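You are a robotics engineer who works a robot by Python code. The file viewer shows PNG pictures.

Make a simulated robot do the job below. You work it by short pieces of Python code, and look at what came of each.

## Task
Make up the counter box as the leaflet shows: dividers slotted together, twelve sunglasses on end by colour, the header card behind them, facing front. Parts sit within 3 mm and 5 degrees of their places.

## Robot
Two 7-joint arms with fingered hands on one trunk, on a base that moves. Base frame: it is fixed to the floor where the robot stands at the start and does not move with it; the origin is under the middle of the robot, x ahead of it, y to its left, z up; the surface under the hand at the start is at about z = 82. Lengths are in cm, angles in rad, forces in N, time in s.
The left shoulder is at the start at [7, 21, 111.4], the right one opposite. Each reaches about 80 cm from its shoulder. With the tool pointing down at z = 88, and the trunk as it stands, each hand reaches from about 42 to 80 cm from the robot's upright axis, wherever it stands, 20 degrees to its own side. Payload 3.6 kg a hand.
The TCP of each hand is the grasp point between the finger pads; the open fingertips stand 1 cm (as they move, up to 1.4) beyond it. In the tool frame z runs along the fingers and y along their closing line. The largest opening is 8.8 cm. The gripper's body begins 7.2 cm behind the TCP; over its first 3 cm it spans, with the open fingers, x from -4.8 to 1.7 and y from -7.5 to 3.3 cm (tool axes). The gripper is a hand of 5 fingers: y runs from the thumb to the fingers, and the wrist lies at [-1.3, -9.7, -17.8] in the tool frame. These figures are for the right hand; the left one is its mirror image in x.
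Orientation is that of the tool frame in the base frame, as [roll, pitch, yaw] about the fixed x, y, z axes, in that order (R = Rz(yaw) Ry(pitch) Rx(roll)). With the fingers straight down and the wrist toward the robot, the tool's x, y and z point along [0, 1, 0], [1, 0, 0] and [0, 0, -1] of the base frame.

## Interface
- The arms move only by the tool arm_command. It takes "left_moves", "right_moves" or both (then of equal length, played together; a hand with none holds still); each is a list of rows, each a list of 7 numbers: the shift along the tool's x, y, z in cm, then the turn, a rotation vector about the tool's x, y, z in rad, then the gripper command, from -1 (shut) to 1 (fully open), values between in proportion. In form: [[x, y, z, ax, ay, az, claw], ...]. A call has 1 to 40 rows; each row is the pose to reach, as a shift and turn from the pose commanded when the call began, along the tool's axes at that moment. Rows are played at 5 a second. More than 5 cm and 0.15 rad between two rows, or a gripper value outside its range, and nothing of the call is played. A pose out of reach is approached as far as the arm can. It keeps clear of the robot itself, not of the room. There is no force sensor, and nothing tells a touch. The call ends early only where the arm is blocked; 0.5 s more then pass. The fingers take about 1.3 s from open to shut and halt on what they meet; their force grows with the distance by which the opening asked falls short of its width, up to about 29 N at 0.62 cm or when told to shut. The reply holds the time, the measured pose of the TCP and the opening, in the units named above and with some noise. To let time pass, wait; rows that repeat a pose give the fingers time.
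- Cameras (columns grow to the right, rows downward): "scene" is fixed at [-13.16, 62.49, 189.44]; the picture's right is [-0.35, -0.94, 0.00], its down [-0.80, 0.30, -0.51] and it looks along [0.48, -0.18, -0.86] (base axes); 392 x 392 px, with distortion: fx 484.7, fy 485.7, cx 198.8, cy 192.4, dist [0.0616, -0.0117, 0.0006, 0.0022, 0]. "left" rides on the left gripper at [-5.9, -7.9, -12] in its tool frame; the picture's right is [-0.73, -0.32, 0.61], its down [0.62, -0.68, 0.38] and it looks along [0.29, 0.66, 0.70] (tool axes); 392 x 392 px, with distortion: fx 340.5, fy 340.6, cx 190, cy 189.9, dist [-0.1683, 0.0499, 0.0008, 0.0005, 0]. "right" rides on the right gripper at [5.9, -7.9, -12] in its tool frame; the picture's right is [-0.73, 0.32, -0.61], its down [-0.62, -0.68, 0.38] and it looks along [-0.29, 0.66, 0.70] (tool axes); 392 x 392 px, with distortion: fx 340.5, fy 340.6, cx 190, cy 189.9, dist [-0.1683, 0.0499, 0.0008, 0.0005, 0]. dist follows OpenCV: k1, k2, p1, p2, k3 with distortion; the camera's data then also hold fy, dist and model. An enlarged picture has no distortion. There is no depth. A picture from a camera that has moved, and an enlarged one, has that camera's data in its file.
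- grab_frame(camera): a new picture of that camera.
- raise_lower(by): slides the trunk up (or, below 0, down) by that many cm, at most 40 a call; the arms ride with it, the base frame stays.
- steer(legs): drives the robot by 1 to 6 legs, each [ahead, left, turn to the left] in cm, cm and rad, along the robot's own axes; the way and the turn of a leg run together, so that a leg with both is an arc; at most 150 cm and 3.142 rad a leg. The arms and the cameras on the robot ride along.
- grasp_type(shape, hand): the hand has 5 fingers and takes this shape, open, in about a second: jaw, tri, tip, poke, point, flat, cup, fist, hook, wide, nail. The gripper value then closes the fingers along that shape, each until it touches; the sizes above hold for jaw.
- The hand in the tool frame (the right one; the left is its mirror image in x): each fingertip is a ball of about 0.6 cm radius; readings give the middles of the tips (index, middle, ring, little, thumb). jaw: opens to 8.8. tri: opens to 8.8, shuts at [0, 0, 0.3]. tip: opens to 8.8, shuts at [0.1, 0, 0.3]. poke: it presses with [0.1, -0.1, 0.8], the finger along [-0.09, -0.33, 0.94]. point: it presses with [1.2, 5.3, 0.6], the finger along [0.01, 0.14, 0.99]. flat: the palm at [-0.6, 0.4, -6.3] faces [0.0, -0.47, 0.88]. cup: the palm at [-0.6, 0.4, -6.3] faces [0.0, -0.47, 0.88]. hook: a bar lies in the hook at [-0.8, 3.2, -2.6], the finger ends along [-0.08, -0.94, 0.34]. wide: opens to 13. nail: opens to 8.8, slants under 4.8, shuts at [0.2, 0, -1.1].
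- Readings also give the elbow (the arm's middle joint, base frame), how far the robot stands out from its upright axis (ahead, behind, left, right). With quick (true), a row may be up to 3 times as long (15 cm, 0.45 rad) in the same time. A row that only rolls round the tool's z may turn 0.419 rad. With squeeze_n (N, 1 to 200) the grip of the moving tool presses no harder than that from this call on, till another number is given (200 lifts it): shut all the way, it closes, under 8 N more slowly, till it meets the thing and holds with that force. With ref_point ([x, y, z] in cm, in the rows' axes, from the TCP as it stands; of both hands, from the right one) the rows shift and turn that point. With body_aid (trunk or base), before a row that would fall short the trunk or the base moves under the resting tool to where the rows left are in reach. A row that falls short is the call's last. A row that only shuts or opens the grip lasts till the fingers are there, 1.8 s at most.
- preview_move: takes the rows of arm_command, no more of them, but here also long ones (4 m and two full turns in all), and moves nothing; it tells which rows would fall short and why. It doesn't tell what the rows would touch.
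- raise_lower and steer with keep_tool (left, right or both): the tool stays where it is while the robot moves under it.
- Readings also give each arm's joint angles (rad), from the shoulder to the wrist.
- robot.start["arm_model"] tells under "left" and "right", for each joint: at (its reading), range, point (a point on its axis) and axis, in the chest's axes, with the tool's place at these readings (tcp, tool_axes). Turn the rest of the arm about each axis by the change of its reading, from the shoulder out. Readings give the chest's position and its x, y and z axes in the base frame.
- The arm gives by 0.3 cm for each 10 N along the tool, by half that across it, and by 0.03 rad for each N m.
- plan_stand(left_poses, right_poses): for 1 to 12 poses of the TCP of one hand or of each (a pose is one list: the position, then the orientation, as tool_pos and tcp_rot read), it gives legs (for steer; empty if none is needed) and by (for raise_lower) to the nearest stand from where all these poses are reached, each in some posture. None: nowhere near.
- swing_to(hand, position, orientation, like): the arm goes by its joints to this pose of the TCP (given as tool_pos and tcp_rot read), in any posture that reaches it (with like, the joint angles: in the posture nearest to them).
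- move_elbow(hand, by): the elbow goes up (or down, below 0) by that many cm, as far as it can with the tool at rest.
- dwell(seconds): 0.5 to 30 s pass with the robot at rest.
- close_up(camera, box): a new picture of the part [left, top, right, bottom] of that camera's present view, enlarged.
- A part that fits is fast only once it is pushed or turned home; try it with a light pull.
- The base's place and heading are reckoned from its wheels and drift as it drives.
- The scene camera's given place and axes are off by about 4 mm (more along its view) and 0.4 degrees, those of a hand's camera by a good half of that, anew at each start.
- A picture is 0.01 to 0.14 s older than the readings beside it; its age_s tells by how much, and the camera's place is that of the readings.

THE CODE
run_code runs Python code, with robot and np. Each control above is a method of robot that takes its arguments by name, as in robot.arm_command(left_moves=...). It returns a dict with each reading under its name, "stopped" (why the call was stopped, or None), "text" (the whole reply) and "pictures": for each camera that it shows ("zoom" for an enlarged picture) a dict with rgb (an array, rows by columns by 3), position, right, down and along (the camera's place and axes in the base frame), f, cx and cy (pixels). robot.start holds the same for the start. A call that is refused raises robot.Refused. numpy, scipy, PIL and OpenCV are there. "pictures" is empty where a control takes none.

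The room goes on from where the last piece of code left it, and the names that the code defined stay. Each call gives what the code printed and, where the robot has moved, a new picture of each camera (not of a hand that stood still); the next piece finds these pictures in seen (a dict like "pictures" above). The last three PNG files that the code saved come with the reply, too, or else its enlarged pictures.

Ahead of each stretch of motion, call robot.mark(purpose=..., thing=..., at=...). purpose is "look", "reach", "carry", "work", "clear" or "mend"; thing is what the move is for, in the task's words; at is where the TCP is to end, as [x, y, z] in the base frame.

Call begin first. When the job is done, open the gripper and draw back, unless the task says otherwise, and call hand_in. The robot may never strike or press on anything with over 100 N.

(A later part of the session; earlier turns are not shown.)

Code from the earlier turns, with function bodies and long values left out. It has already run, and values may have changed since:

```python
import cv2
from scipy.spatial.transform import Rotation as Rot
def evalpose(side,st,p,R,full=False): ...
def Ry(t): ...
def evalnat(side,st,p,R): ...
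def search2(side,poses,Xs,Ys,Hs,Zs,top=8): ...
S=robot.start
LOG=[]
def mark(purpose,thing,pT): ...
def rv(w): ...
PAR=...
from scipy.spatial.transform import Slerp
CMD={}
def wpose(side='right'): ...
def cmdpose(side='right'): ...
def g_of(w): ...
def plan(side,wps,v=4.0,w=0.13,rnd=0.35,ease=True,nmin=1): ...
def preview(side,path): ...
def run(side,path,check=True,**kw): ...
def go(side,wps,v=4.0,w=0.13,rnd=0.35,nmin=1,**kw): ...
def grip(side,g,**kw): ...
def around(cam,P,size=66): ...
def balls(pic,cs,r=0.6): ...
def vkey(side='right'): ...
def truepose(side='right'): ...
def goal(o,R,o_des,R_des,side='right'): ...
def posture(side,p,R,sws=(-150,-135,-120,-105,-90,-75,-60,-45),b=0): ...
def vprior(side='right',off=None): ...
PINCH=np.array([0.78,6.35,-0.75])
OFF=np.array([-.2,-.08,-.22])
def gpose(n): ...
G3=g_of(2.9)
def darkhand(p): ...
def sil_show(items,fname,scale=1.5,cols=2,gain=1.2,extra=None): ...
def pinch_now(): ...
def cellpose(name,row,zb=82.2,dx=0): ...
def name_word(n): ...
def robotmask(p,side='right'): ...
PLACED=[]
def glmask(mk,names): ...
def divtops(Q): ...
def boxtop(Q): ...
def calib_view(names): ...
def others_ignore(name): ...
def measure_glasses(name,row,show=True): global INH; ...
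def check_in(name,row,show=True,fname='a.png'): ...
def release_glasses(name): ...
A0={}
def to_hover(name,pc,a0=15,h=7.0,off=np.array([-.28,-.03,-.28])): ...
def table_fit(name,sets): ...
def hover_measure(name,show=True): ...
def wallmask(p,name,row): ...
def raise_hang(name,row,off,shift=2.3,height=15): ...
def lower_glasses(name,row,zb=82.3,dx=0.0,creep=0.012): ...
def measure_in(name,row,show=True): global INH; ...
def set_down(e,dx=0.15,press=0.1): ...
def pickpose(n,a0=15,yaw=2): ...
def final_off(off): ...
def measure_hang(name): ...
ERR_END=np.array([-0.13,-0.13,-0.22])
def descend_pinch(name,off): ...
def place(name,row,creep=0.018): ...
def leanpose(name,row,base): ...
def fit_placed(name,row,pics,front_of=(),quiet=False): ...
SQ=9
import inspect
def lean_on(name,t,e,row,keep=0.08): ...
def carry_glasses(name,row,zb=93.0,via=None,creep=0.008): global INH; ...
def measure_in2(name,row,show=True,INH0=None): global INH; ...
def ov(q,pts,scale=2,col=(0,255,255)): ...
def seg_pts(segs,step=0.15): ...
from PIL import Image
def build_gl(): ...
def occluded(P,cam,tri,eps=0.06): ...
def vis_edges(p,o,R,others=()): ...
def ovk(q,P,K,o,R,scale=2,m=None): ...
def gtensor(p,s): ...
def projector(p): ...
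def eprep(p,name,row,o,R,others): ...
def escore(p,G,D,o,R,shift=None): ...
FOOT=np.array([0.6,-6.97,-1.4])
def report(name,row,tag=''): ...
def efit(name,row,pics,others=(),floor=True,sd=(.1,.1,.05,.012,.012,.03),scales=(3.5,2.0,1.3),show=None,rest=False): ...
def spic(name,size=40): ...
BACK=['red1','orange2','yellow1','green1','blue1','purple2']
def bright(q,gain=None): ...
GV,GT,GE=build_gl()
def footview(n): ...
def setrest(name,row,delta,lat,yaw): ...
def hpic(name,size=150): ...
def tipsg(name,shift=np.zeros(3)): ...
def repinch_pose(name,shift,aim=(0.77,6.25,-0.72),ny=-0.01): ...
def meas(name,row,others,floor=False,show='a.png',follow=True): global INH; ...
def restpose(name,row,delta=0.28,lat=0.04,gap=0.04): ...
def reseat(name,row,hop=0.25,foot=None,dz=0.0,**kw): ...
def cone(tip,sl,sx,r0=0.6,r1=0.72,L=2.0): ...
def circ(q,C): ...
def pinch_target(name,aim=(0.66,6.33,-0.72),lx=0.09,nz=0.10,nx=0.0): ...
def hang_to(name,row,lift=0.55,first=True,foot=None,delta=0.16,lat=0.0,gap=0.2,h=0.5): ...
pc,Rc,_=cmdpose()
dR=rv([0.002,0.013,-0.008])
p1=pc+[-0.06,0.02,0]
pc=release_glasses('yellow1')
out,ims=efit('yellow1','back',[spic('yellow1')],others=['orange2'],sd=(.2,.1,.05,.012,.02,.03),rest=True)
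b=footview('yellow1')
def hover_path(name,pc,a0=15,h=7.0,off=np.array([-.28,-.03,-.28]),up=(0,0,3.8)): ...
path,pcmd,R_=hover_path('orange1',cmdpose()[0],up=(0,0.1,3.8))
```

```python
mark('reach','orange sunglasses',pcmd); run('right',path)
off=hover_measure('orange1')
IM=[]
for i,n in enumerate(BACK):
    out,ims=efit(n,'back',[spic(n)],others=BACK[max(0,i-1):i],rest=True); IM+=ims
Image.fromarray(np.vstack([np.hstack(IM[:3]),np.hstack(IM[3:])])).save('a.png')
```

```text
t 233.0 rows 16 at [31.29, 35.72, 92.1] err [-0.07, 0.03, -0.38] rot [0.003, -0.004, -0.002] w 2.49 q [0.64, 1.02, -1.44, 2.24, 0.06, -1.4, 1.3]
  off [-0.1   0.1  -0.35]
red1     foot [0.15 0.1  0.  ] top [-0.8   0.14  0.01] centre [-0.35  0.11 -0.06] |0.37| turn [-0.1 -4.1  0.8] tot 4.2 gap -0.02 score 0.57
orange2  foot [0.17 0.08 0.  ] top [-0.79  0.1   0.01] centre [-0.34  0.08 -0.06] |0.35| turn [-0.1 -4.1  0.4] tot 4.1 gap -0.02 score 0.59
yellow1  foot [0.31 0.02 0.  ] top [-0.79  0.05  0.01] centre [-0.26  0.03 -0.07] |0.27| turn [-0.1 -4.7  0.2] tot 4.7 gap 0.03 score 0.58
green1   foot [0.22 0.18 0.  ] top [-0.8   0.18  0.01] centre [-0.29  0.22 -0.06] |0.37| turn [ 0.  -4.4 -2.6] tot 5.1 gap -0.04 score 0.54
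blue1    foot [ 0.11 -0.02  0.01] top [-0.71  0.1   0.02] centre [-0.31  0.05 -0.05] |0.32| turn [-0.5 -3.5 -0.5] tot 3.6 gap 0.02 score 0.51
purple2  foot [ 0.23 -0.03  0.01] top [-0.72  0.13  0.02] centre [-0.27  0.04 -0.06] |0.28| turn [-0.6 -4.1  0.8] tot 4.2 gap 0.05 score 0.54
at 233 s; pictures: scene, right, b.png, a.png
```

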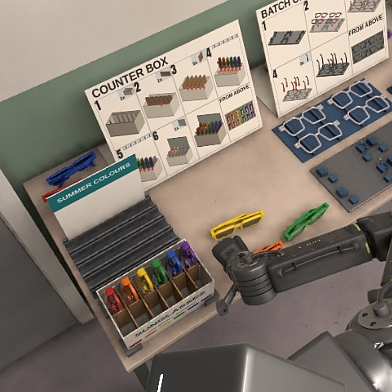

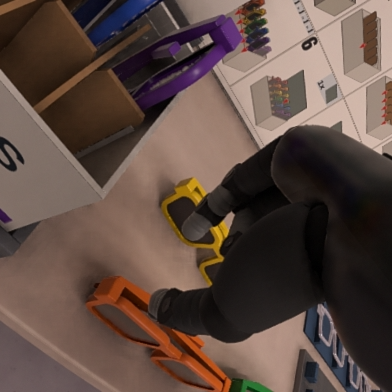

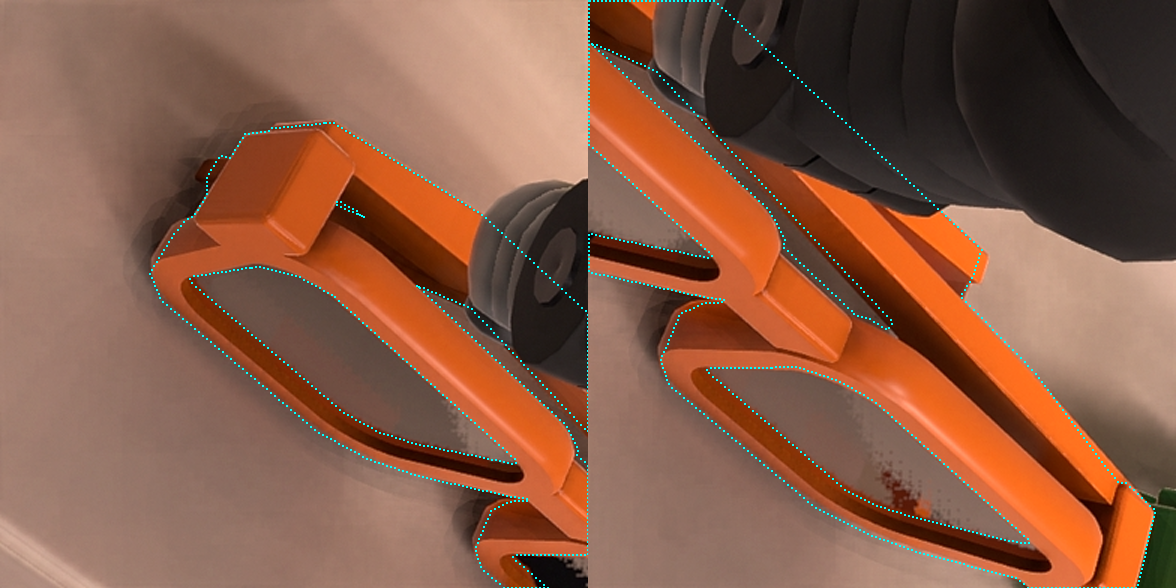

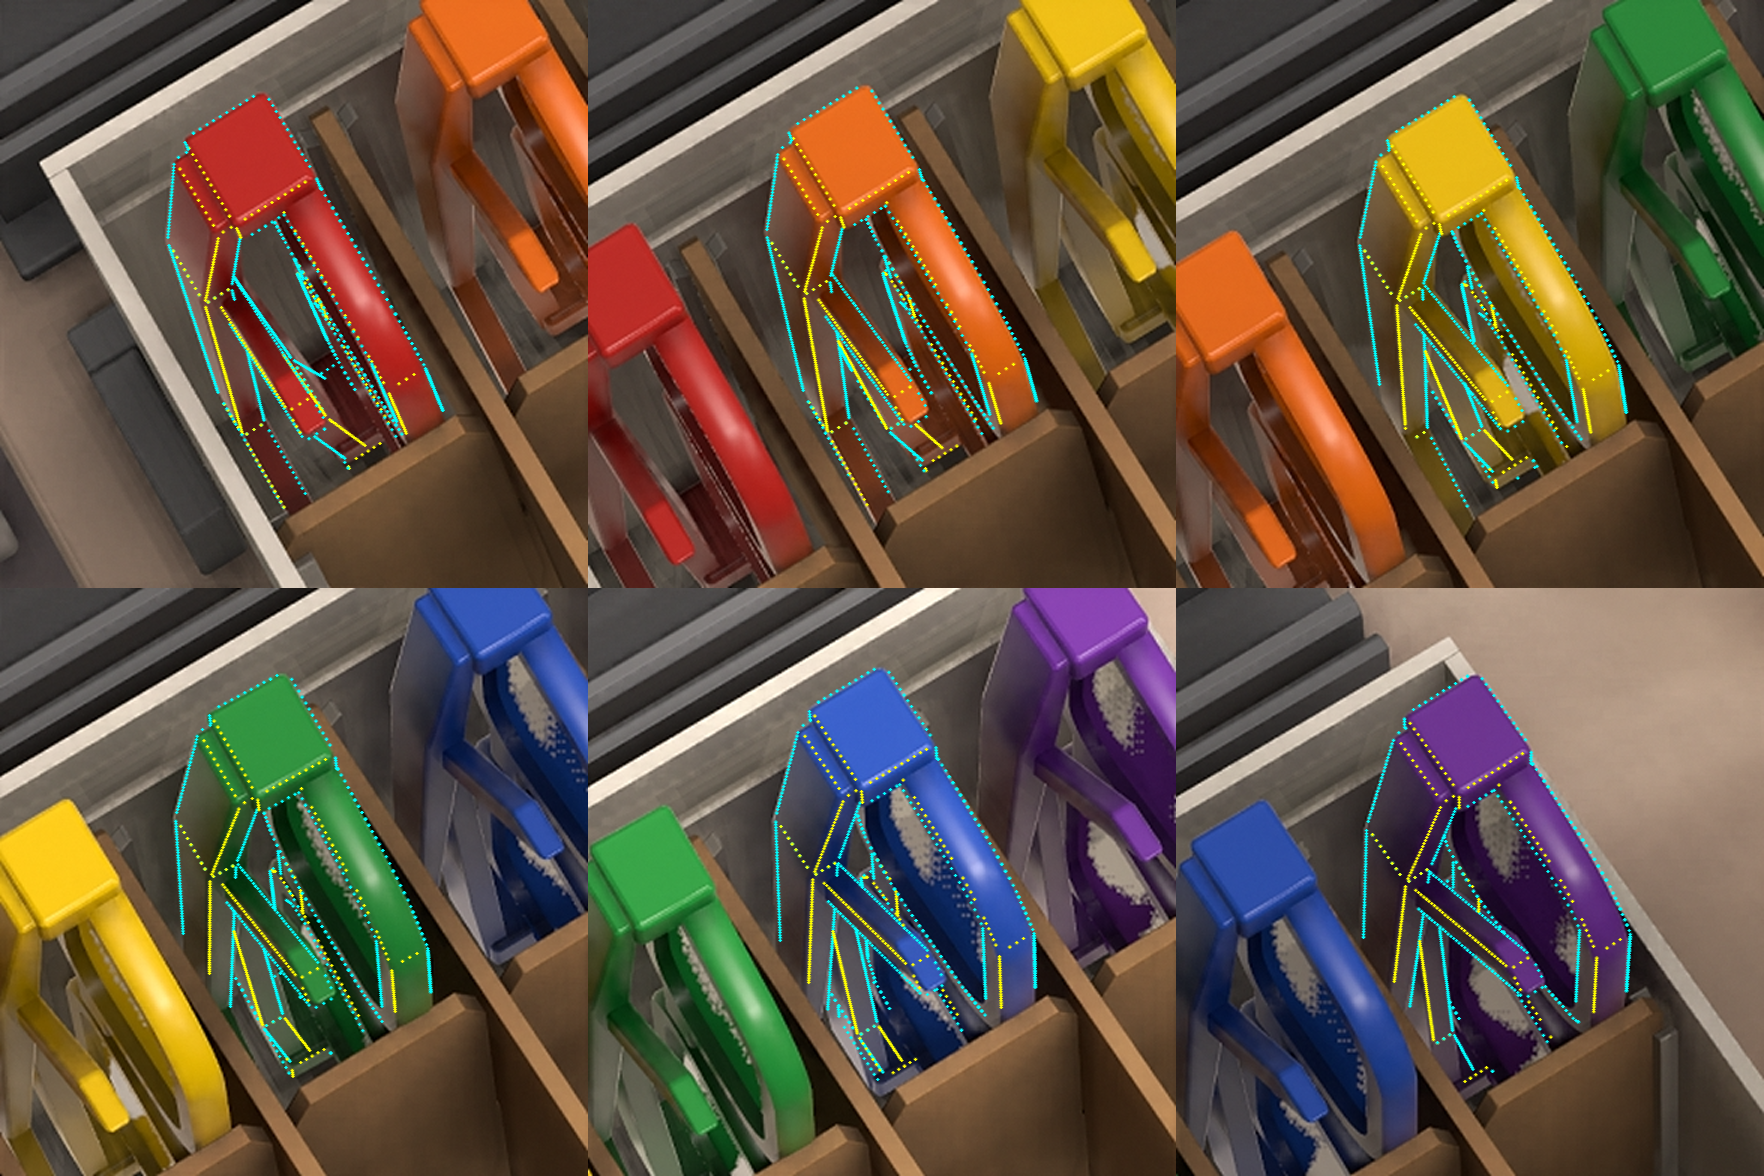

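```python
print(S['right_fingertips'],S['right_width'],G3,g_of(3.0),CMD['right'][2])
for r in LOG[-8:]: print(round(r['clock'],1),r['right_width'],r['right_fingertips'][0],r['right_fingertips'][4],r['right_fingertips'][1])
pt,Rt=truepose(); qr=around('right',pt-Rt[:,2]*1.5,170)
tips=np.array(S['right_fingertips'])[[0,4]]@Rt.T+pt
sil_show([(qr,[])],'a.png',extra=lambda q:balls(q,tips),cols=1)
```

```text
[[-0.06, 2.0, 0.46], [-0.79, -0.33, -3.95], [-2.11, -0.69, -4.68], [-3.0, -0.67, -5.2], [-0.13, -2.16, 0.3]] 2.49 -0.34090909090909094 -0.31818181818181823 -0.34090909090909094
223.0 2.11 [0.17, 1.64, 0.35] [-0.08, -1.76, 0.23] [-0.7, -0.22, -4.05]
223.9 2.11 [0.17, 1.64, 0.35] [-0.08, -1.76, 0.23] [-0.7, -0.22, -4.05]
225.1 1.46 [0.08, 1.05, 0.26] [0.0, -1.29, 0.17] [-0.75, -0.29, -4.24]
226.3 1.29 [0.06, 1.07, 0.3] [0.0, -1.29, 0.17] [-0.7, -0.21, -4.87]
226.9 1.29 [0.06, 1.07, 0.3] [0.0, -1.29, 0.17] [-0.72, -0.2, -4.97]
227.7 1.29 [0.06, 1.07, 0.3] [0.0, -1.29, 0.17] [-0.72, -0.2, -4.97]
229.3 1.89 [0.01, 1.57, 0.44] [0.02, -1.82, 0.35] [-0.72, -0.41, -4.19]
233.0 2.49 [-0.06, 2.0, 0.46] [-0.13, -2.16, 0.3] [-0.79, -0.33, -3.95]
at 233 s; pictures: a.png
```

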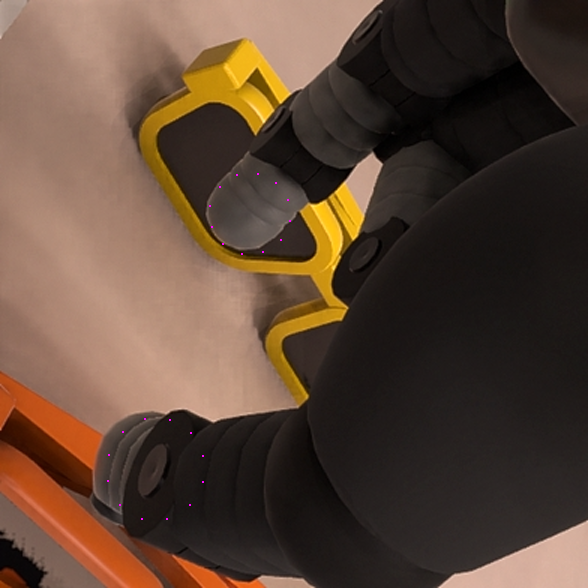

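```python
off=descend_pinch('orange1',final_off(off))
raise_hang('orange1','front',off)
```

```text
t 234.6 rows 6 at [31.34, 33.8, 85.4] err [-0.1, 0.01, -0.4] rot [0.002, -0.002, -0.0] w 2.49 q [0.55, 0.99, -1.47, 2.03, -0.06, -1.22, 1.36]
  tips in glasses frame [[2.95, 6.08, -0.83], [-1.21, 5.91, -0.67]]
  off [-0.1   0.03 -0.34]
t 235.8 rows 1 at [31.33, 33.77, 85.4] err [-0.11, -0.02, -0.4] rot [0.001, -0.002, -0.002] w 1.42 q [0.55, 0.99, -1.47, 2.03, -0.06, -1.22, 1.36]
t 238.5 rows 11 at [31.13, 31.44, 100.51] err [-0.25, -0.05, -0.29] rot [0.001, -0.002, -0.0] w 1.12 q [0.75, 1.26, -1.32, 2.44, 0.3, -1.4, 1.19]
  score [0.66]
  tips in glasses frame [[1.7, 6.45, -1.02], [-0.36, 6.42, -1.04]] long axis [0.067, 0.169, 0.983] in tool [-0.093, 0.077, -0.993] normal in tool [0.003, 0.997, 0.077]
at 238 s; pictures: scene, right, b.png, c.png
```

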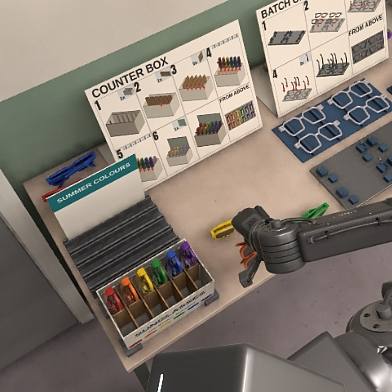

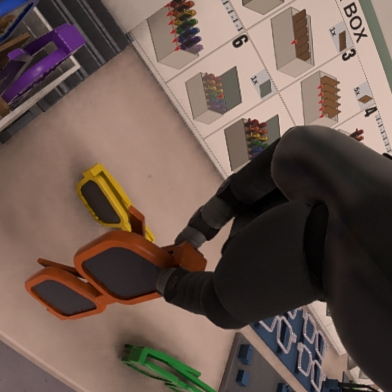

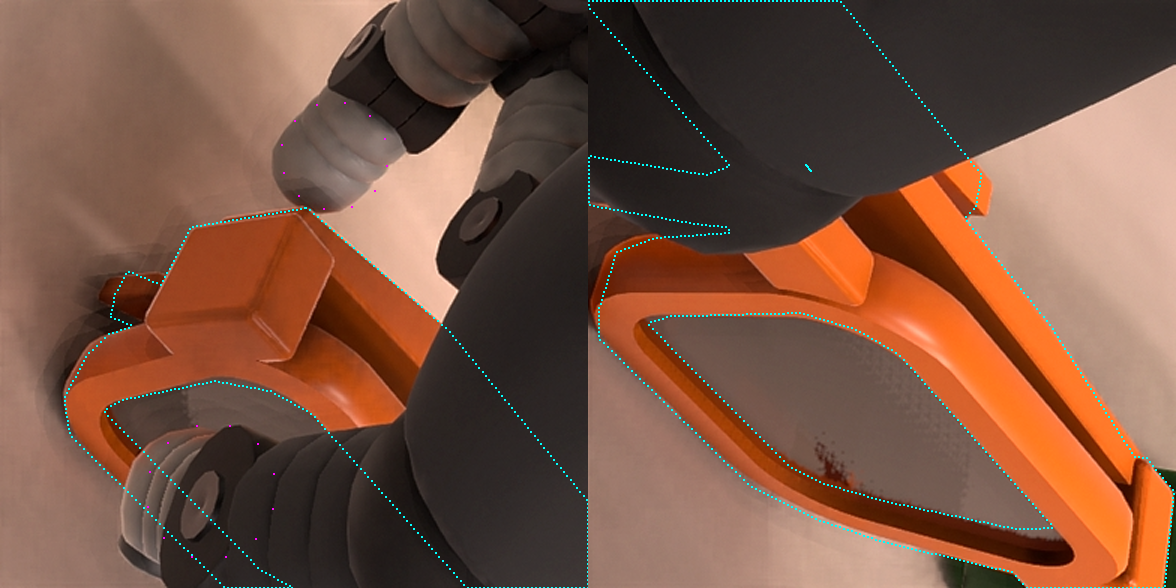

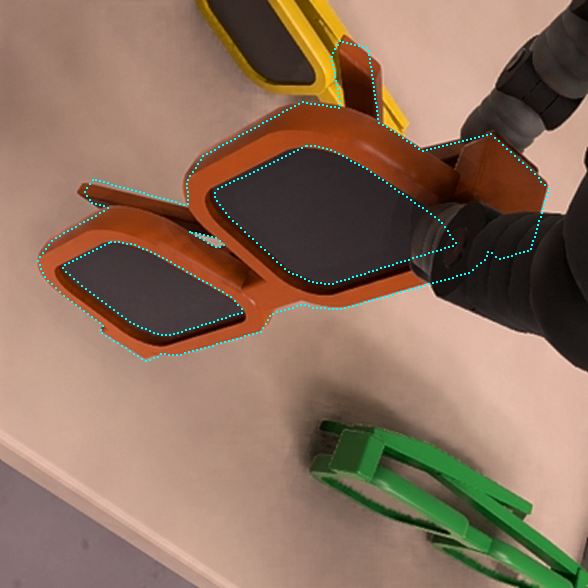

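```python
def carry_front(name,zb=93.0,pre=None,dry=False):
    global INH
    o,R=gpose(name); pt,Rt=truepose(); INH=(Rt.T@(o-pt),Rt.T@R)
    pin=INH[0]+INH[1]@PINCH; dR=rv([0.5*(0.08-INH[1][1,1]),-0.008,0]); INH=(pin+dR@(INH[0]-pin),dR@INH[1])
    od,Rd=cellpose(name,'front',zb,-0.1); Rg_=Rd@INH[1].T; pg=od-Rg_@INH[0]-OFF+[0,0.15,0.1]; pc,Rc,_=cmdpose()
    zt=pg[2]+1.2; sl=Slerp([0,1],Rot.from_matrix([Rc,Rg_])); xl=pg[0]-1.6
    y1=max(pc[1]+1.5,33.5); f=np.clip((y1-pc[1]+3)/(pg[1]-pc[1]),0.3,0.8)
    wp=[([min(pc[0],xl+1.5),y1,zt],sl(f).as_matrix(),None)] if pre is None else pre(pc,pg,sl,zt,xl)
    path=plan('right',wp+[([xl,pg[1]-2.5,zt],Rg_,None),(pg,None,None)],v=[3.5]*len(wp)+[4,1.5],w=0.145)
    if dry: print(preview('right',path)); return path
    mark('carry',name_word(name)+' sunglasses',pg-[0,0,zb-82.2]); run('right',path,squeeze_n=SQ)
path=carry_front('orange1',dry=True); print(np.array([p[0] for p in path]).round(1))
carry_front('orange1'); measure_glasses('orange1','front')
```

```text
right hand would fall short: row 4 (row 4: joint 4 at its end (1 is at the shoulder); short by 2.2 cm and 0.14 rad; another posture of the arm reaches the last pose; with body_aid the robot looks for a place from which the rows are in reach)
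[[ 31.4  31.7 101.5]
 [ 31.4  32.2 103.5]
 [ 31.4  32.8 105.8]
 [ 31.4  33.7 107.7]
 [ 31.5  35.8 108.2]
 [ 31.6  38.4 108.2]
 [ 31.8  41.  108.2]
 [ 31.9  43.7 108.2]
 [ 32.   46.3 108.2]
 [ 32.2  49.  108.2]
 [ 32.3  51.6 108.2]
 [ 32.5  53.9 108.1]
 [ 33.2  55.3 107.7]
 [ 33.8  56.4 107.2]
 [ 34.   56.7 107. ]]
NOT RUN: right hand would fall short: row 4 (row 4: joint 4 at its end (1 is at the shoulder); short by 2.2 cm and 0.14 rad; another posture of the arm reaches the last pose; with body_aid the robot looks for a place from which the rows are in reach)
Traceback (most recent call last):
  File "code141", line 13, in <module>
    carry_front('orange1'); measure_glasses('orange1','front')
    ~~~~~~~~~~~^^^^^^^^^^^
  File "code141", line 11, in carry_front
    mark('carry',name_word(name)+' sunglasses',pg-[0,0,zb-82.2]); run('right',path,squeeze_n=SQ)
                                                                  ~~~^^^^^^^^^^^^^^^^^^^^^^^^^^^
RuntimeError: reach
at 238 s; pictures: scene
```

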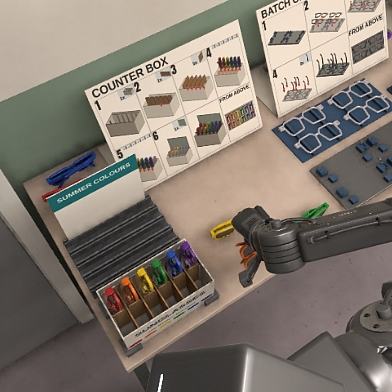

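```python
def mkpre(x1,y1,f,dz=0):
    return lambda pc,pg,sl,zt,xl:[([x1,y1,zt+dz],sl(f).as_matrix(),None),([xl+0.3,41.0,zt],sl(min(1,f+0.35)).as_matrix(),None)]
for a in [(33.5,34.5,0.45,-1.5),(34.5,34.5,0.5,-1.5),(35.5,34,0.55,-1.0)]:
    print(a); path=carry_front('orange1',pre=mkpre(*a),dry=True); print(len(path))
```

```text
(33.5, 34.5, 0.45, -1.5)
every row is in reach
16
(34.5, 34.5, 0.5, -1.5)
every row is in reach
16
(35.5, 34, 0.55, -1.0)
every row is in reach
17
at 238 s; pictures: scene
```

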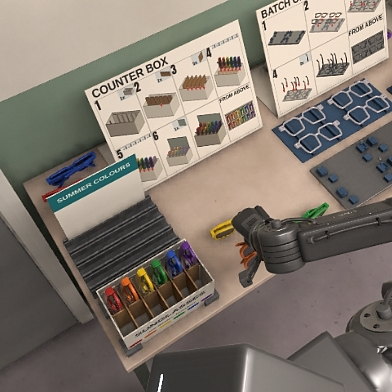

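```python
GP=seg_pts([(GV[a],GV[b]) for a,b,*_ in GE],0.5)
def dbox(Pw,lo,hi): return np.linalg.norm(np.maximum(np.maximum(np.array(lo)-Pw,Pw-np.array(hi)),0),axis=1).min()
def obstacles():
    ob={'box':([30.05,40.6,82],[41.9,62.5,92.24]),'back':([35.45,41.2,92],[40.2,62,96.2])}
    for n in PLACED:
        o,R=gpose(n)
        if o[0]<36.5: W=GV@R.T+o; ob[n]=(W.min(0),W.max(0))
    return ob
def clearance(path,extra={}):
    ob={**obstacles(),**extra}; res={k:[] for k in ob}
    for p_,R_,_ in path:
        W=(GP@INH[1].T+INH[0])@R_.T+p_+OFF
        for k,(lo,hi) in ob.items(): res[k].append(dbox(W,lo,hi))
    for k,v in res.items(): print('  ',k,np.round(v,1).tolist())
pre=mkpre(34.0,34.5,0.5,-1.3); path=carry_front('orange1',pre=pre,dry=True); clearance(path)
```

```text
every row is in reach
   box [7.5, 7.0, 6.3, 5.5, 4.9, 4.3, 3.3, 2.5, 2.1, 2.0, 2.1, 2.1, 2.0, 1.6, 1.1, 0.9]
   back [8.0, 8.0, 7.7, 6.8, 6.1, 5.4, 4.4, 3.1, 2.4, 1.7, 1.9, 2.0, 2.0, 1.5, 0.8, 0.5]
at 238 s; pictures: scene
```

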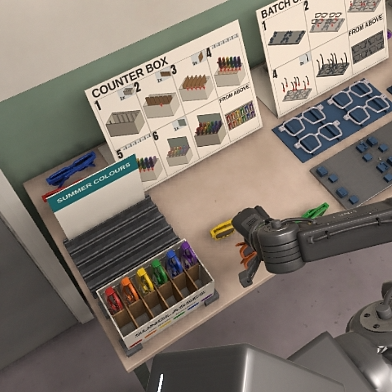

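```python
carry_front('orange1',pre=pre); measure_glasses('orange1','front')
```

```text
t 242.2 rows 16 at [33.78, 56.66, 106.82] err [-0.26, -0.08, -0.17] rot [0.003, -0.003, -0.002] w 0.85 q [1.14, 0.75, -1.35, 2.07, 1.41, -0.93, -0.37]
  view [-0.125, 0.039, 0.074, 0.0, -0.0, -0.0] 3
  scores [0.51] [0.5, 0.22] lower end error [ 0.39 -0.03 10.99] turn [-0.0, -0.049, 0.006]
  tips in glasses frame [[1.88, 6.46, -1.0], [0.03, 6.4, -0.99]] long axis [-0.049, -0.0, 0.999] in tool [-0.038, 0.08, -0.996] normal in tool [0.01, 0.997, 0.08]
at 242 s; pictures: scene, right, a.png
```

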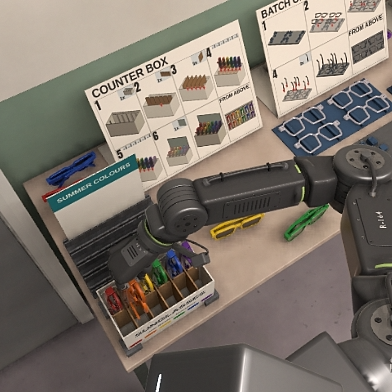

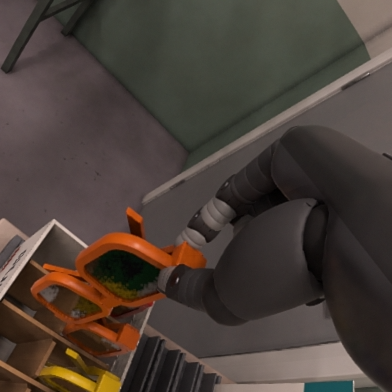

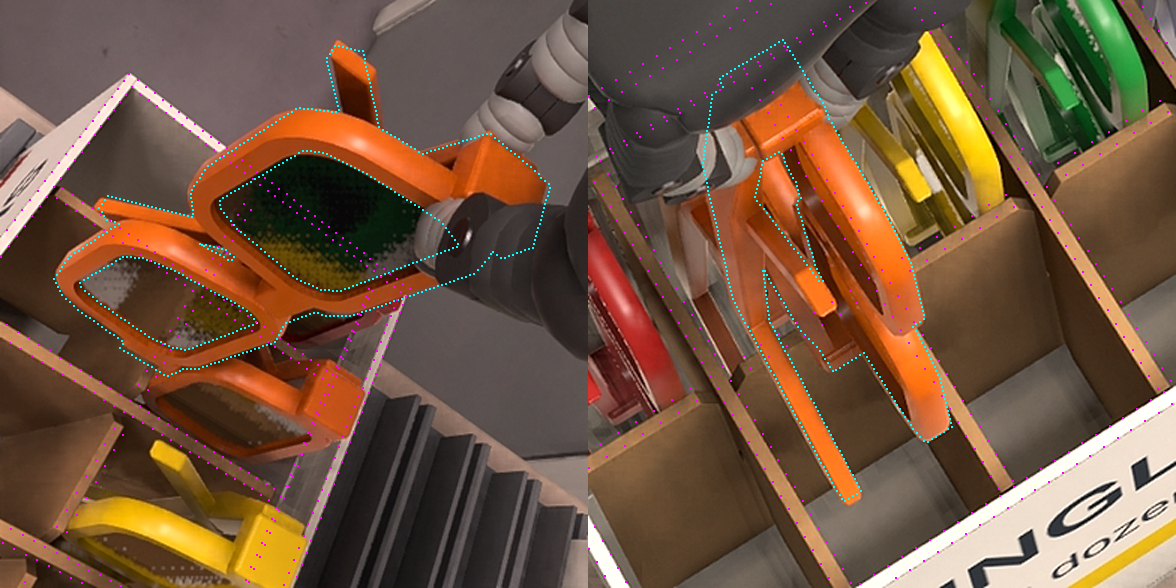

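```python
def restpose(name,row,delta=0.28,lat=0.04,gap=0.04):
    od,Rd=cellpose(name,row); lean=((0.45 if row=='back' else 0.47)-gap+delta)/(9.3 if row=='back' else 10.04)
    R=Ry(-lean)@Rd; return od+Rd@FOOT+[delta,lat,0]-R@FOOT,R
def lower_set(name,row,h=0.55,delta=0.1,gap=0.27):
    o,R=gpose(name); corr=ERR_END-(wpose()[0]-cmdpose()[0])
    od,Rd=cellpose(name,row,92.3,0.0); p1,R1=goal(o,R,od,Rd); p1=p1-corr
    od,Rd=restpose(name,row,delta=delta,lat=0.0,gap=gap); p2,R2=goal(o,R,od+[0,0,h],Rd); p2=p2-corr
    go('right',[(p1,R1,None),(p1-[0,0,3.5],None,None),(np.r_[p2[:2]*0.8+p1[:2]*0.2,p2[2]+1.2],Slerp([0,1],Rot.from_matrix([R1,R2]))(0.8).as_matrix(),None),(p2,R2,None)],v=[0.6,1.3,1.9,0.8],w=0.04,rnd=0.25)
lower_set('orange1','front')
f,t,x=meas('orange1','front',[],floor=False,show='b.png'); Image.fromarray(footview('orange1')).save('a.png')
```

```text
t 244.5 rows 10 at [33.73, 56.66, 96.14] err [-0.08, -0.16, -0.43] rot [0.005, 0.001, -0.004] w 0.76 q [0.95, 0.7, -1.43, 1.9, 1.32, -0.78, -0.52]
  view [0.014, -0.201, 0.096, -0.001, -0.001, -0.001] 2
orange1  foot [0.01 0.29 0.63] top [-0.39  0.08  0.64] centre [-0.19  0.2   0.62] |0.68| turn [ 0.9 -1.7 -1.5] tot 2.5 gap 0.18 score 0.55 view [-0.05 -0.07  0.03]
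  tips [[1.6, 6.42, -0.92], [-0.19, 6.25, -0.88]] normal in tool [-0.016, 0.998, 0.065] long in tool [-0.036, 0.065, -0.997]
at 244 s; pictures: scene, right, b.png, a.png
```

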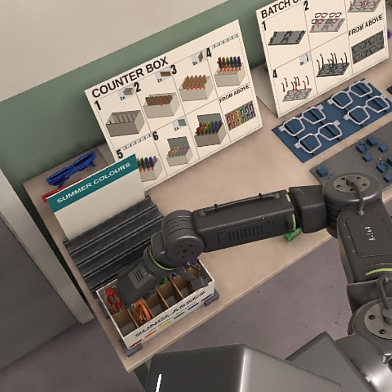

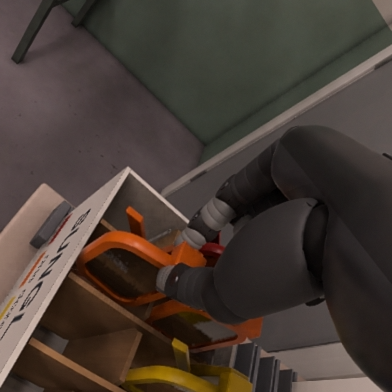

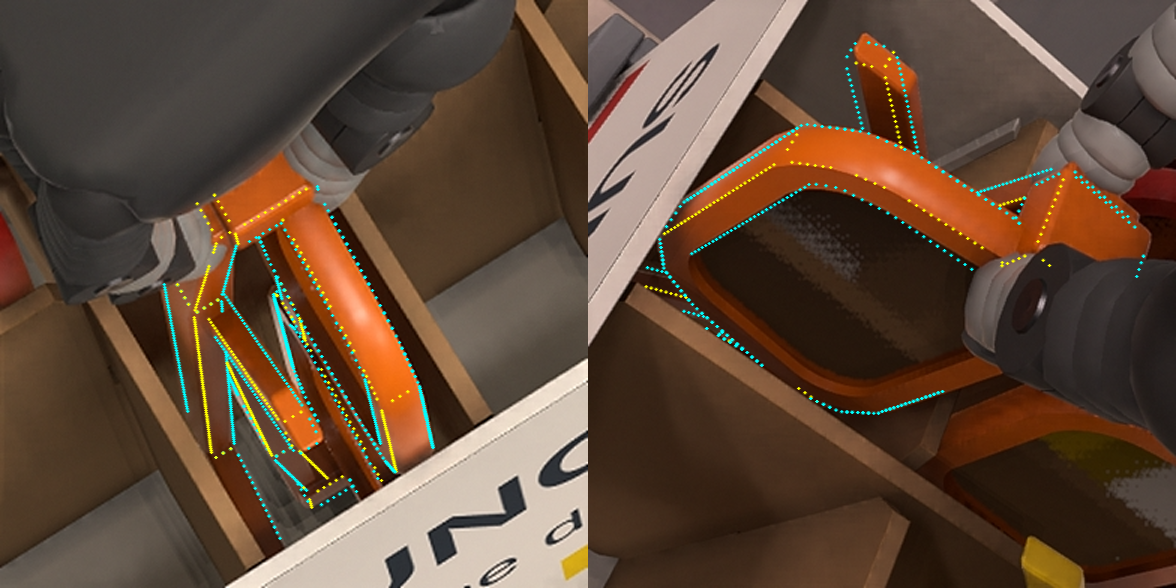

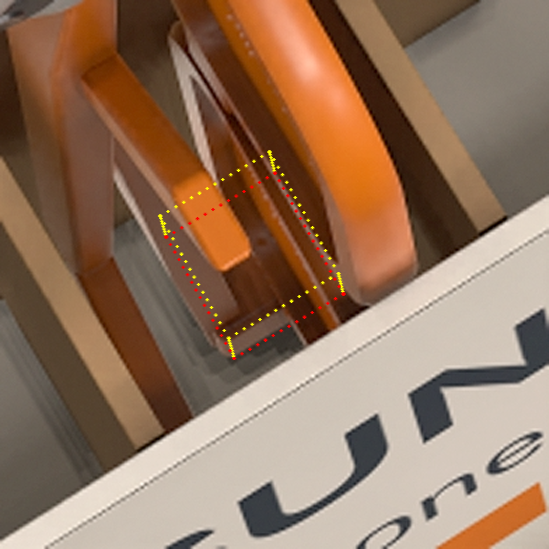

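```python
def settle(name,row,foot=None,delta=0.2,lat=0.03,gap=0.22,press=0.06):
    o,R=gpose(name); od,Rd=cellpose(name,row); f=o+R@FOOT-od-Rd@FOOT
    if foot is not None:
        d=np.array(foot)-f[:2]; dR=rv([d[1]/13.3,-d[0]/13.3,0]); pin=o+R@PINCH; o=pin+dR@(o-pin); R=dR@R
    od,Rd=restpose(name,row,delta=delta,lat=lat,gap=gap); pg,Rg_=goal(o,R,od,Rd); pc,Rc,_=cmdpose(); h=pc[2]-pg[2]
    print('  move',(pg-pc).round(2),Rot.from_matrix(Rg_@Rc.T).as_rotvec().round(3))
    run('right',[(pg+[0,0,h*0.85],Rg_,-1),(pg+[0,0,h*0.5],Rg_,-1),(pg-[0,0,press],Rg_,-1)])
settle('orange1','front',foot=(0.04,0.33))
f,t,x=meas('orange1','front',[],floor=True,show='b.png'); Image.fromarray(footview('orange1')).save('a.png')
```

```text
move [-0.   -0.04 -0.63] [-0.02 -0.01  0.03]
t 245.6 rows 3 at [33.57, 56.73, 95.55] err [-0.24, -0.05, -0.33] rot [-0.001, -0.002, -0.003] w 0.76 q [0.95, 0.69, -1.44, 1.88, 1.3, -0.79, -0.54]
  view [-0.2, -0.004, 0.024, 0.0, 0.002, -0.002] 2
orange1  foot [0.12 0.03 0.  ] top [-0.46  0.08  0.02] centre [-0.19  0.05 -0.03] |0.19| turn [-0.2 -2.5  0.4] tot 2.5 gap 0.16 score 0.57 view [-0.02 -0.13  0.14]
  tips [[1.74, 6.27, -1.09], [-0.05, 6.11, -1.05]] normal in tool [-0.009, 0.998, 0.064] long in tool [-0.034, 0.064, -0.997]
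at 246 s; pictures: scene, right, b.png, a.png
```

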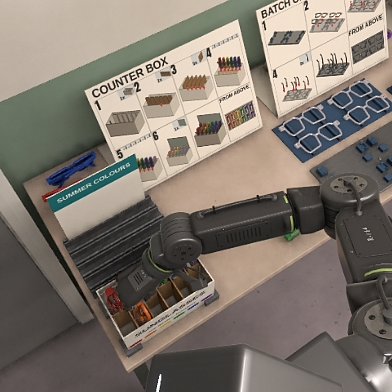

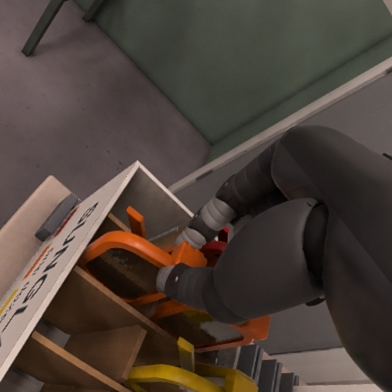

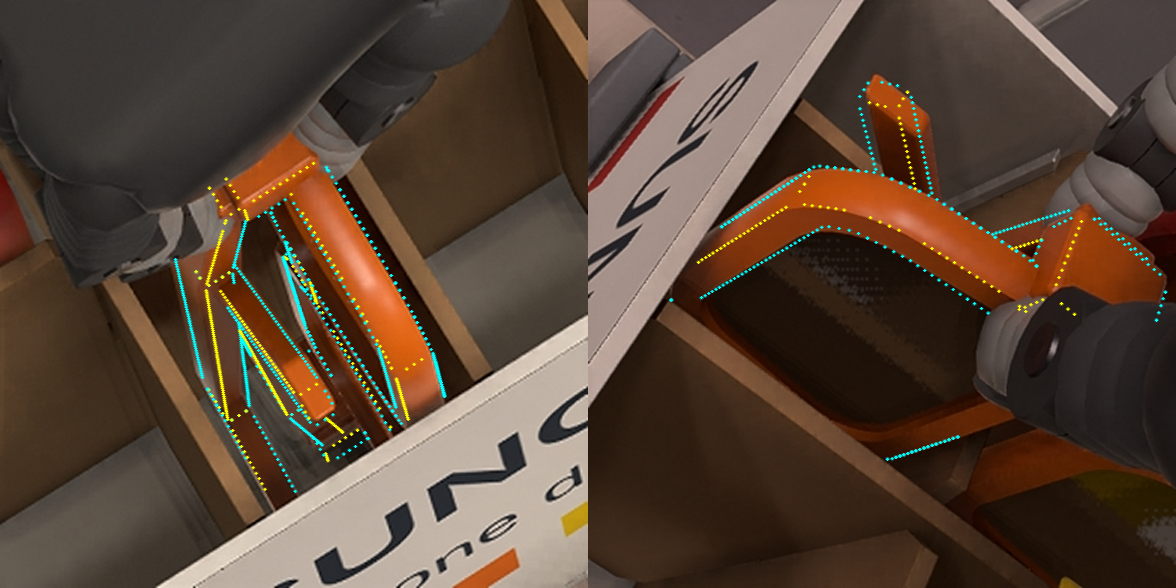

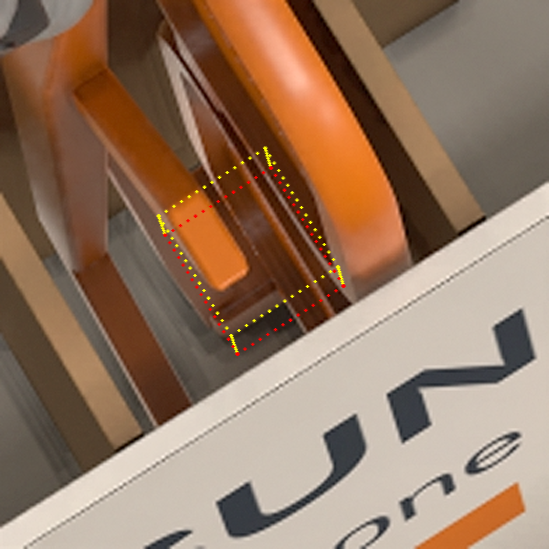

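```python
pc=release_glasses('orange1')
out,ims=efit('orange1','front',[spic('orange1'),hpic('orange1')],sd=(.2,.1,.05,.012,.02,.03),rest=True,show='b.png'); Image.fromarray(footview('orange1')).save('a.png')
path,pcmd,R_=hover_path('yellow2',pc,a0=-3)
print(preview('right',path+[(pcmd,R_,G3)]))
print(np.array([np.r_[p[0],p[0]+p[1]@[5.9,-7.9,-12]] for p in path+[(pcmd,R_,G3)]]).round(1))
```

```text
t 247.2 rows 1 at [33.66, 56.74, 95.61] err [-0.14, -0.04, -0.27] rot [-0.001, -0.002, -0.003] w 2.12 q [0.95, 0.68, -1.44, 1.88, 1.3, -0.79, -0.54]
orange1  foot [-0.    0.03  0.  ] top [-0.62  0.01  0.02] centre [-0.32  0.02 -0.03] |0.33| turn [ 0.1 -2.6 -0.1] tot 2.7 gap 0.01 score 0.57 view [-0.03 -0.07  0.02]
every row is in reach
[[ 33.8  56.8  96.5  27.2  48.1 107.5]
 [ 33.8  56.8  98.2  27.2  48.1 109.3]
 [ 34.   56.2  99.5  27.   47.8 110.5]
 [ 34.5  54.6  99.7  26.7  47.1 110.7]
 [ 35.1  52.9  99.6  26.5  46.4 110.8]
 [ 35.7  51.2  99.6  26.4  45.8 110.8]
 [ 36.3  49.4  99.6  26.5  45.4 110.9]
 [ 36.9  47.7  99.6  26.7  44.9 111. ]
 [ 37.5  46.   99.6  27.2  44.5 111.1]
 [ 38.1  44.3  99.6  27.8  44.2 111.2]
 [ 38.7  42.5  99.5  28.6  43.8 111.3]
 [ 39.3  40.8  99.5  29.6  43.3 111.4]
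 [ 39.9  39.   99.4  30.8  42.8 111.4]
 [ 40.6  37.   97.9  32.   41.7 110. ]
 [ 41.4  34.8  95.6  33.4  40.2 107.8]
 [ 42.1  32.8  93.5  34.7  38.8 105.7]
 [ 42.3  32.   92.7  35.2  38.3 105. ]
 [ 42.4  32.4  85.7  35.2  38.6  98. ]]
at 247 s; pictures: scene, right, b.png, a.png
```

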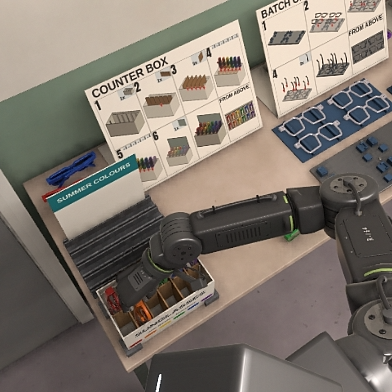

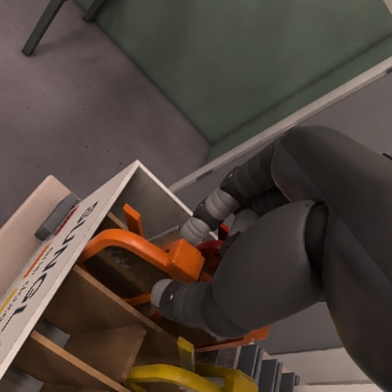

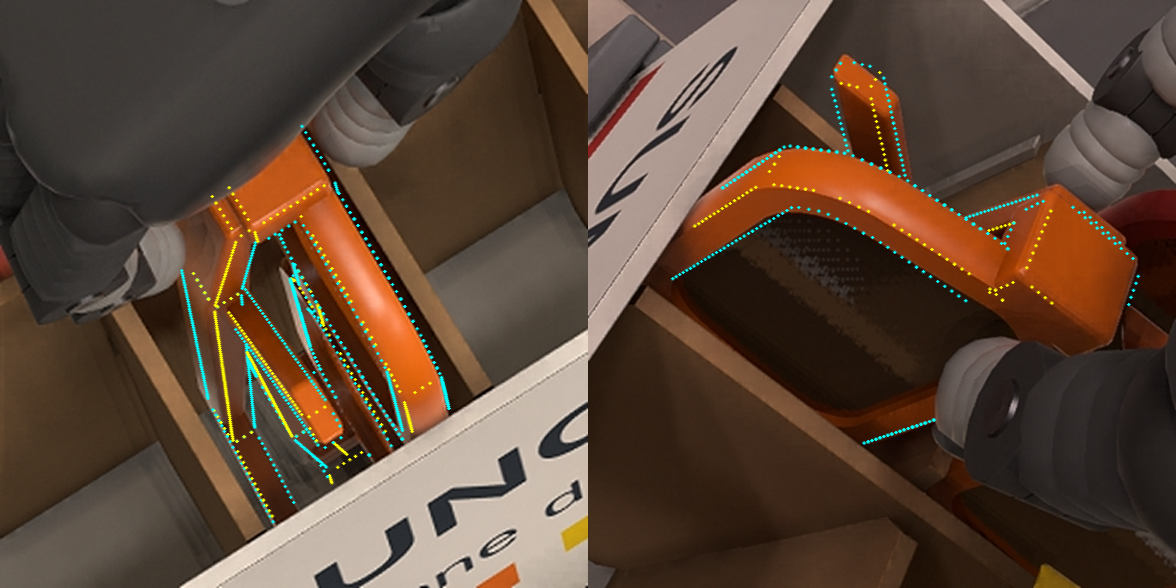

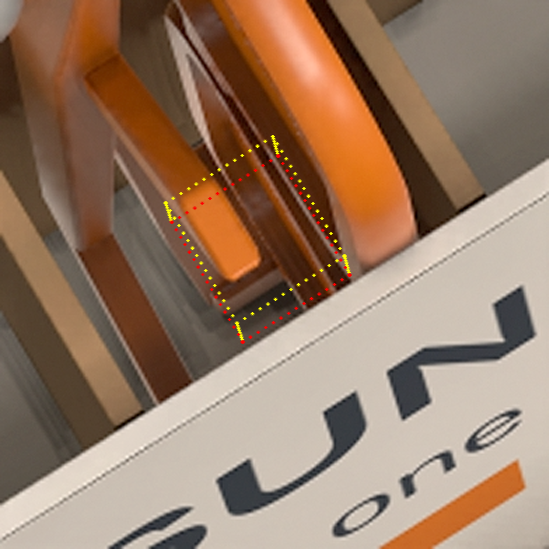

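```python
mark('reach','yellow sunglasses',pcmd); run('right',path)
off=hover_measure('yellow2')
efit('orange1','front',[spic('orange1')],rest=False,show='a.png');
```

```text
t 251.2 rows 17 at [42.27, 31.86, 92.3] err [-0.06, -0.16, -0.4] rot [0.007, -0.002, -0.0] w 2.74 q [0.57, 1.02, -1.07, 1.88, 0.41, -0.97, 1.19]
  off [-0.04 -0.   -0.35]
orange1  foot [0.16 0.04 0.  ] top [-0.6   0.07  0.02] centre [-0.25  0.04 -0.04] |0.25| turn [-0.1 -3.2  1.2] tot 3.5 gap 0.07 score 0.62
at 251 s; pictures: scene, right, b.png, a.png
```

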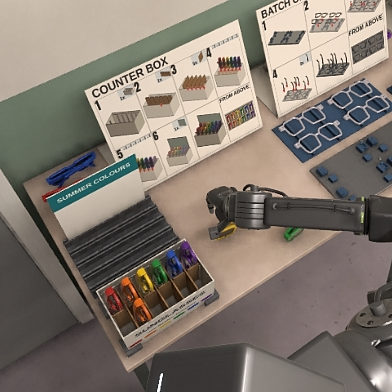

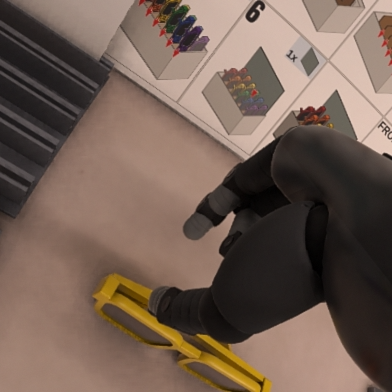

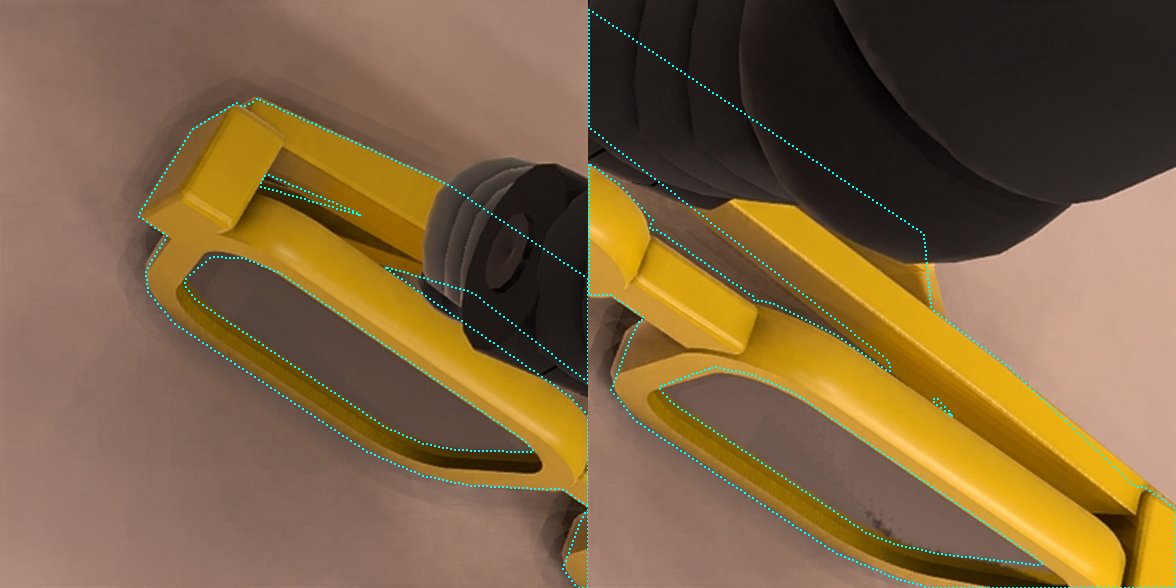

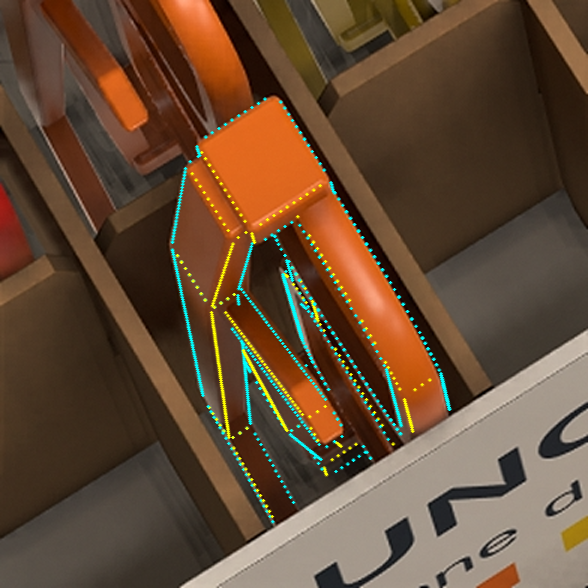

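```python
def raise_hang(name,row,off,shift=2.3,height=15,a1=None):
    grip('right',-1,squeeze_n=1.5); assert S['right_width']>0.8
    pc,Rc,_=cmdpose(); o,Rg=gpose(name); od,_=cellpose(name,row); mark('carry',name_word(name)+' sunglasses',od+[-0.75,0.8,6.6])
    R1=Rc if a1 is None else pickpose(name,a1)[1]@pickpose(name,A0[name])[1].T@Rc; sl=Slerp([0,1],Rot.from_matrix([Rc,R1]))
    go('right',[(pc+Rg@[0,-0.35*shift,4.5],sl(0.2).as_matrix(),None),(pc+Rg@[0,-shift,9.5],sl(0.7).as_matrix(),None),(pc+Rg@[0,-shift,height],R1,None)],v=[1.4,1.7,1.8])
    if a1 is not None: A0[name]=a1
    PAR[vkey()]=vprior(off=off); measure_hang(name)
off=descend_pinch('yellow2',final_off(off))
k=around('scene',[36,39,95],80); Image.fromarray(k['rgb']).save('a.png')
```

```text
t 252.8 rows 6 at [42.15, 31.99, 85.35] err [-0.19, -0.26, -0.43] rot [0.005, -0.002, -0.002] w 2.74 q [0.51, 0.92, -1.12, 1.69, 0.28, -0.84, 1.24]
  tips in glasses frame [[2.87, 5.91, -0.91], [-1.38, 5.8, -0.85]]
  off [-0.3  -0.16 -0.49]
t 253.3 rows 1 at [42.1, 32.3, 85.54] err [-0.33, -0.27, -0.4] rot [0.005, -0.002, -0.003] w 2.74 q [0.51, 0.91, -1.12, 1.7, 0.28, -0.85, 1.24]
at 253 s; pictures: scene, right, b.png, a.png
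```

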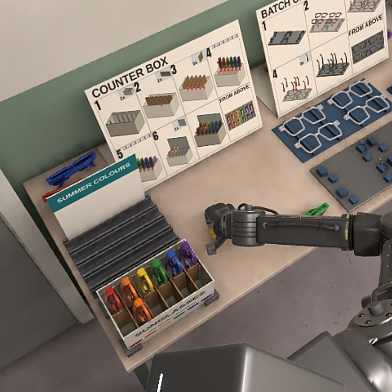

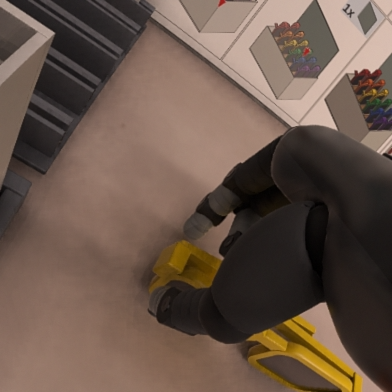

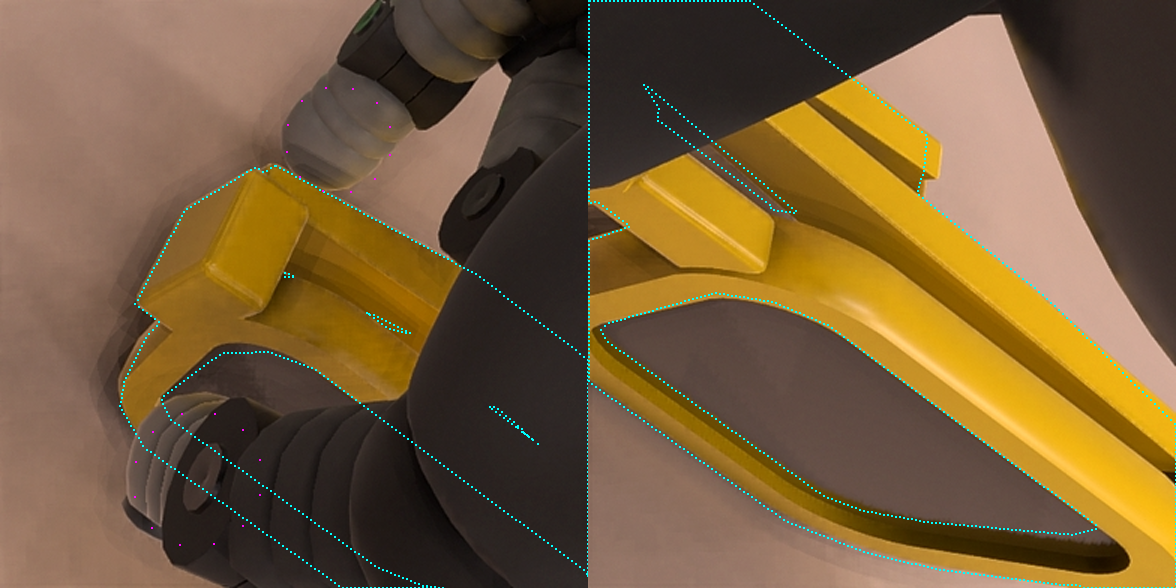

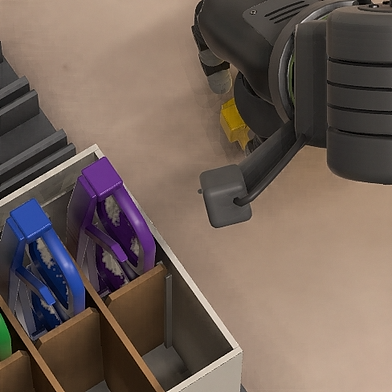

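```python
raise_hang('yellow2','front',off,a1=15)
pre=lambda pc,pg,sl,zt,xl:[([37.0,34.0,zt-1.3],sl(0.45).as_matrix(),None),([xl+0.3,39.0,zt],sl(0.8).as_matrix(),None)]
path=carry_front('yellow2',pre=pre,dry=True); clearance(path)
```

```text
t 254.4 rows 1 at [42.11, 32.31, 85.55] err [-0.32, -0.25, -0.39] rot [0.005, -0.002, -0.002] w 1.44 q [0.51, 0.91, -1.12, 1.7, 0.28, -0.85, 1.24]
t 257.2 rows 11 at [41.82, 30.07, 100.59] err [-0.22, -0.22, -0.35] rot [0.001, 0.002, -0.002] w 1.15 q [0.92, 1.04, -1.28, 2.06, 0.46, -1.41, 1.12]
  score [0.6]
  tips in glasses frame [[1.77, 6.61, -0.86], [-0.39, 6.57, -0.76]] long axis [0.085, 0.196, 0.977] in tool [-0.054, 0.059, -0.997] normal in tool [-0.0, 0.998, 0.059]
every row is in reach
   box [8.6, 8.0, 7.5, 6.6, 5.7, 5.0, 4.1, 3.4, 2.9, 2.6, 2.0, 2.0, 2.0, 1.6, 1.1, 0.9]
   back [8.2, 7.8, 7.4, 7.2, 6.3, 5.3, 4.2, 3.5, 3.1, 2.9, 1.8, 2.0, 2.0, 1.5, 0.8, 0.6]
   orange1 [23.3, 22.6, 22.0, 21.4, 20.9, 19.9, 18.7, 17.4, 16.2, 14.8, 11.8, 8.0, 4.4, 2.6, 1.5, 1.0]
at 257 s; pictures: scene, right, c.png
```

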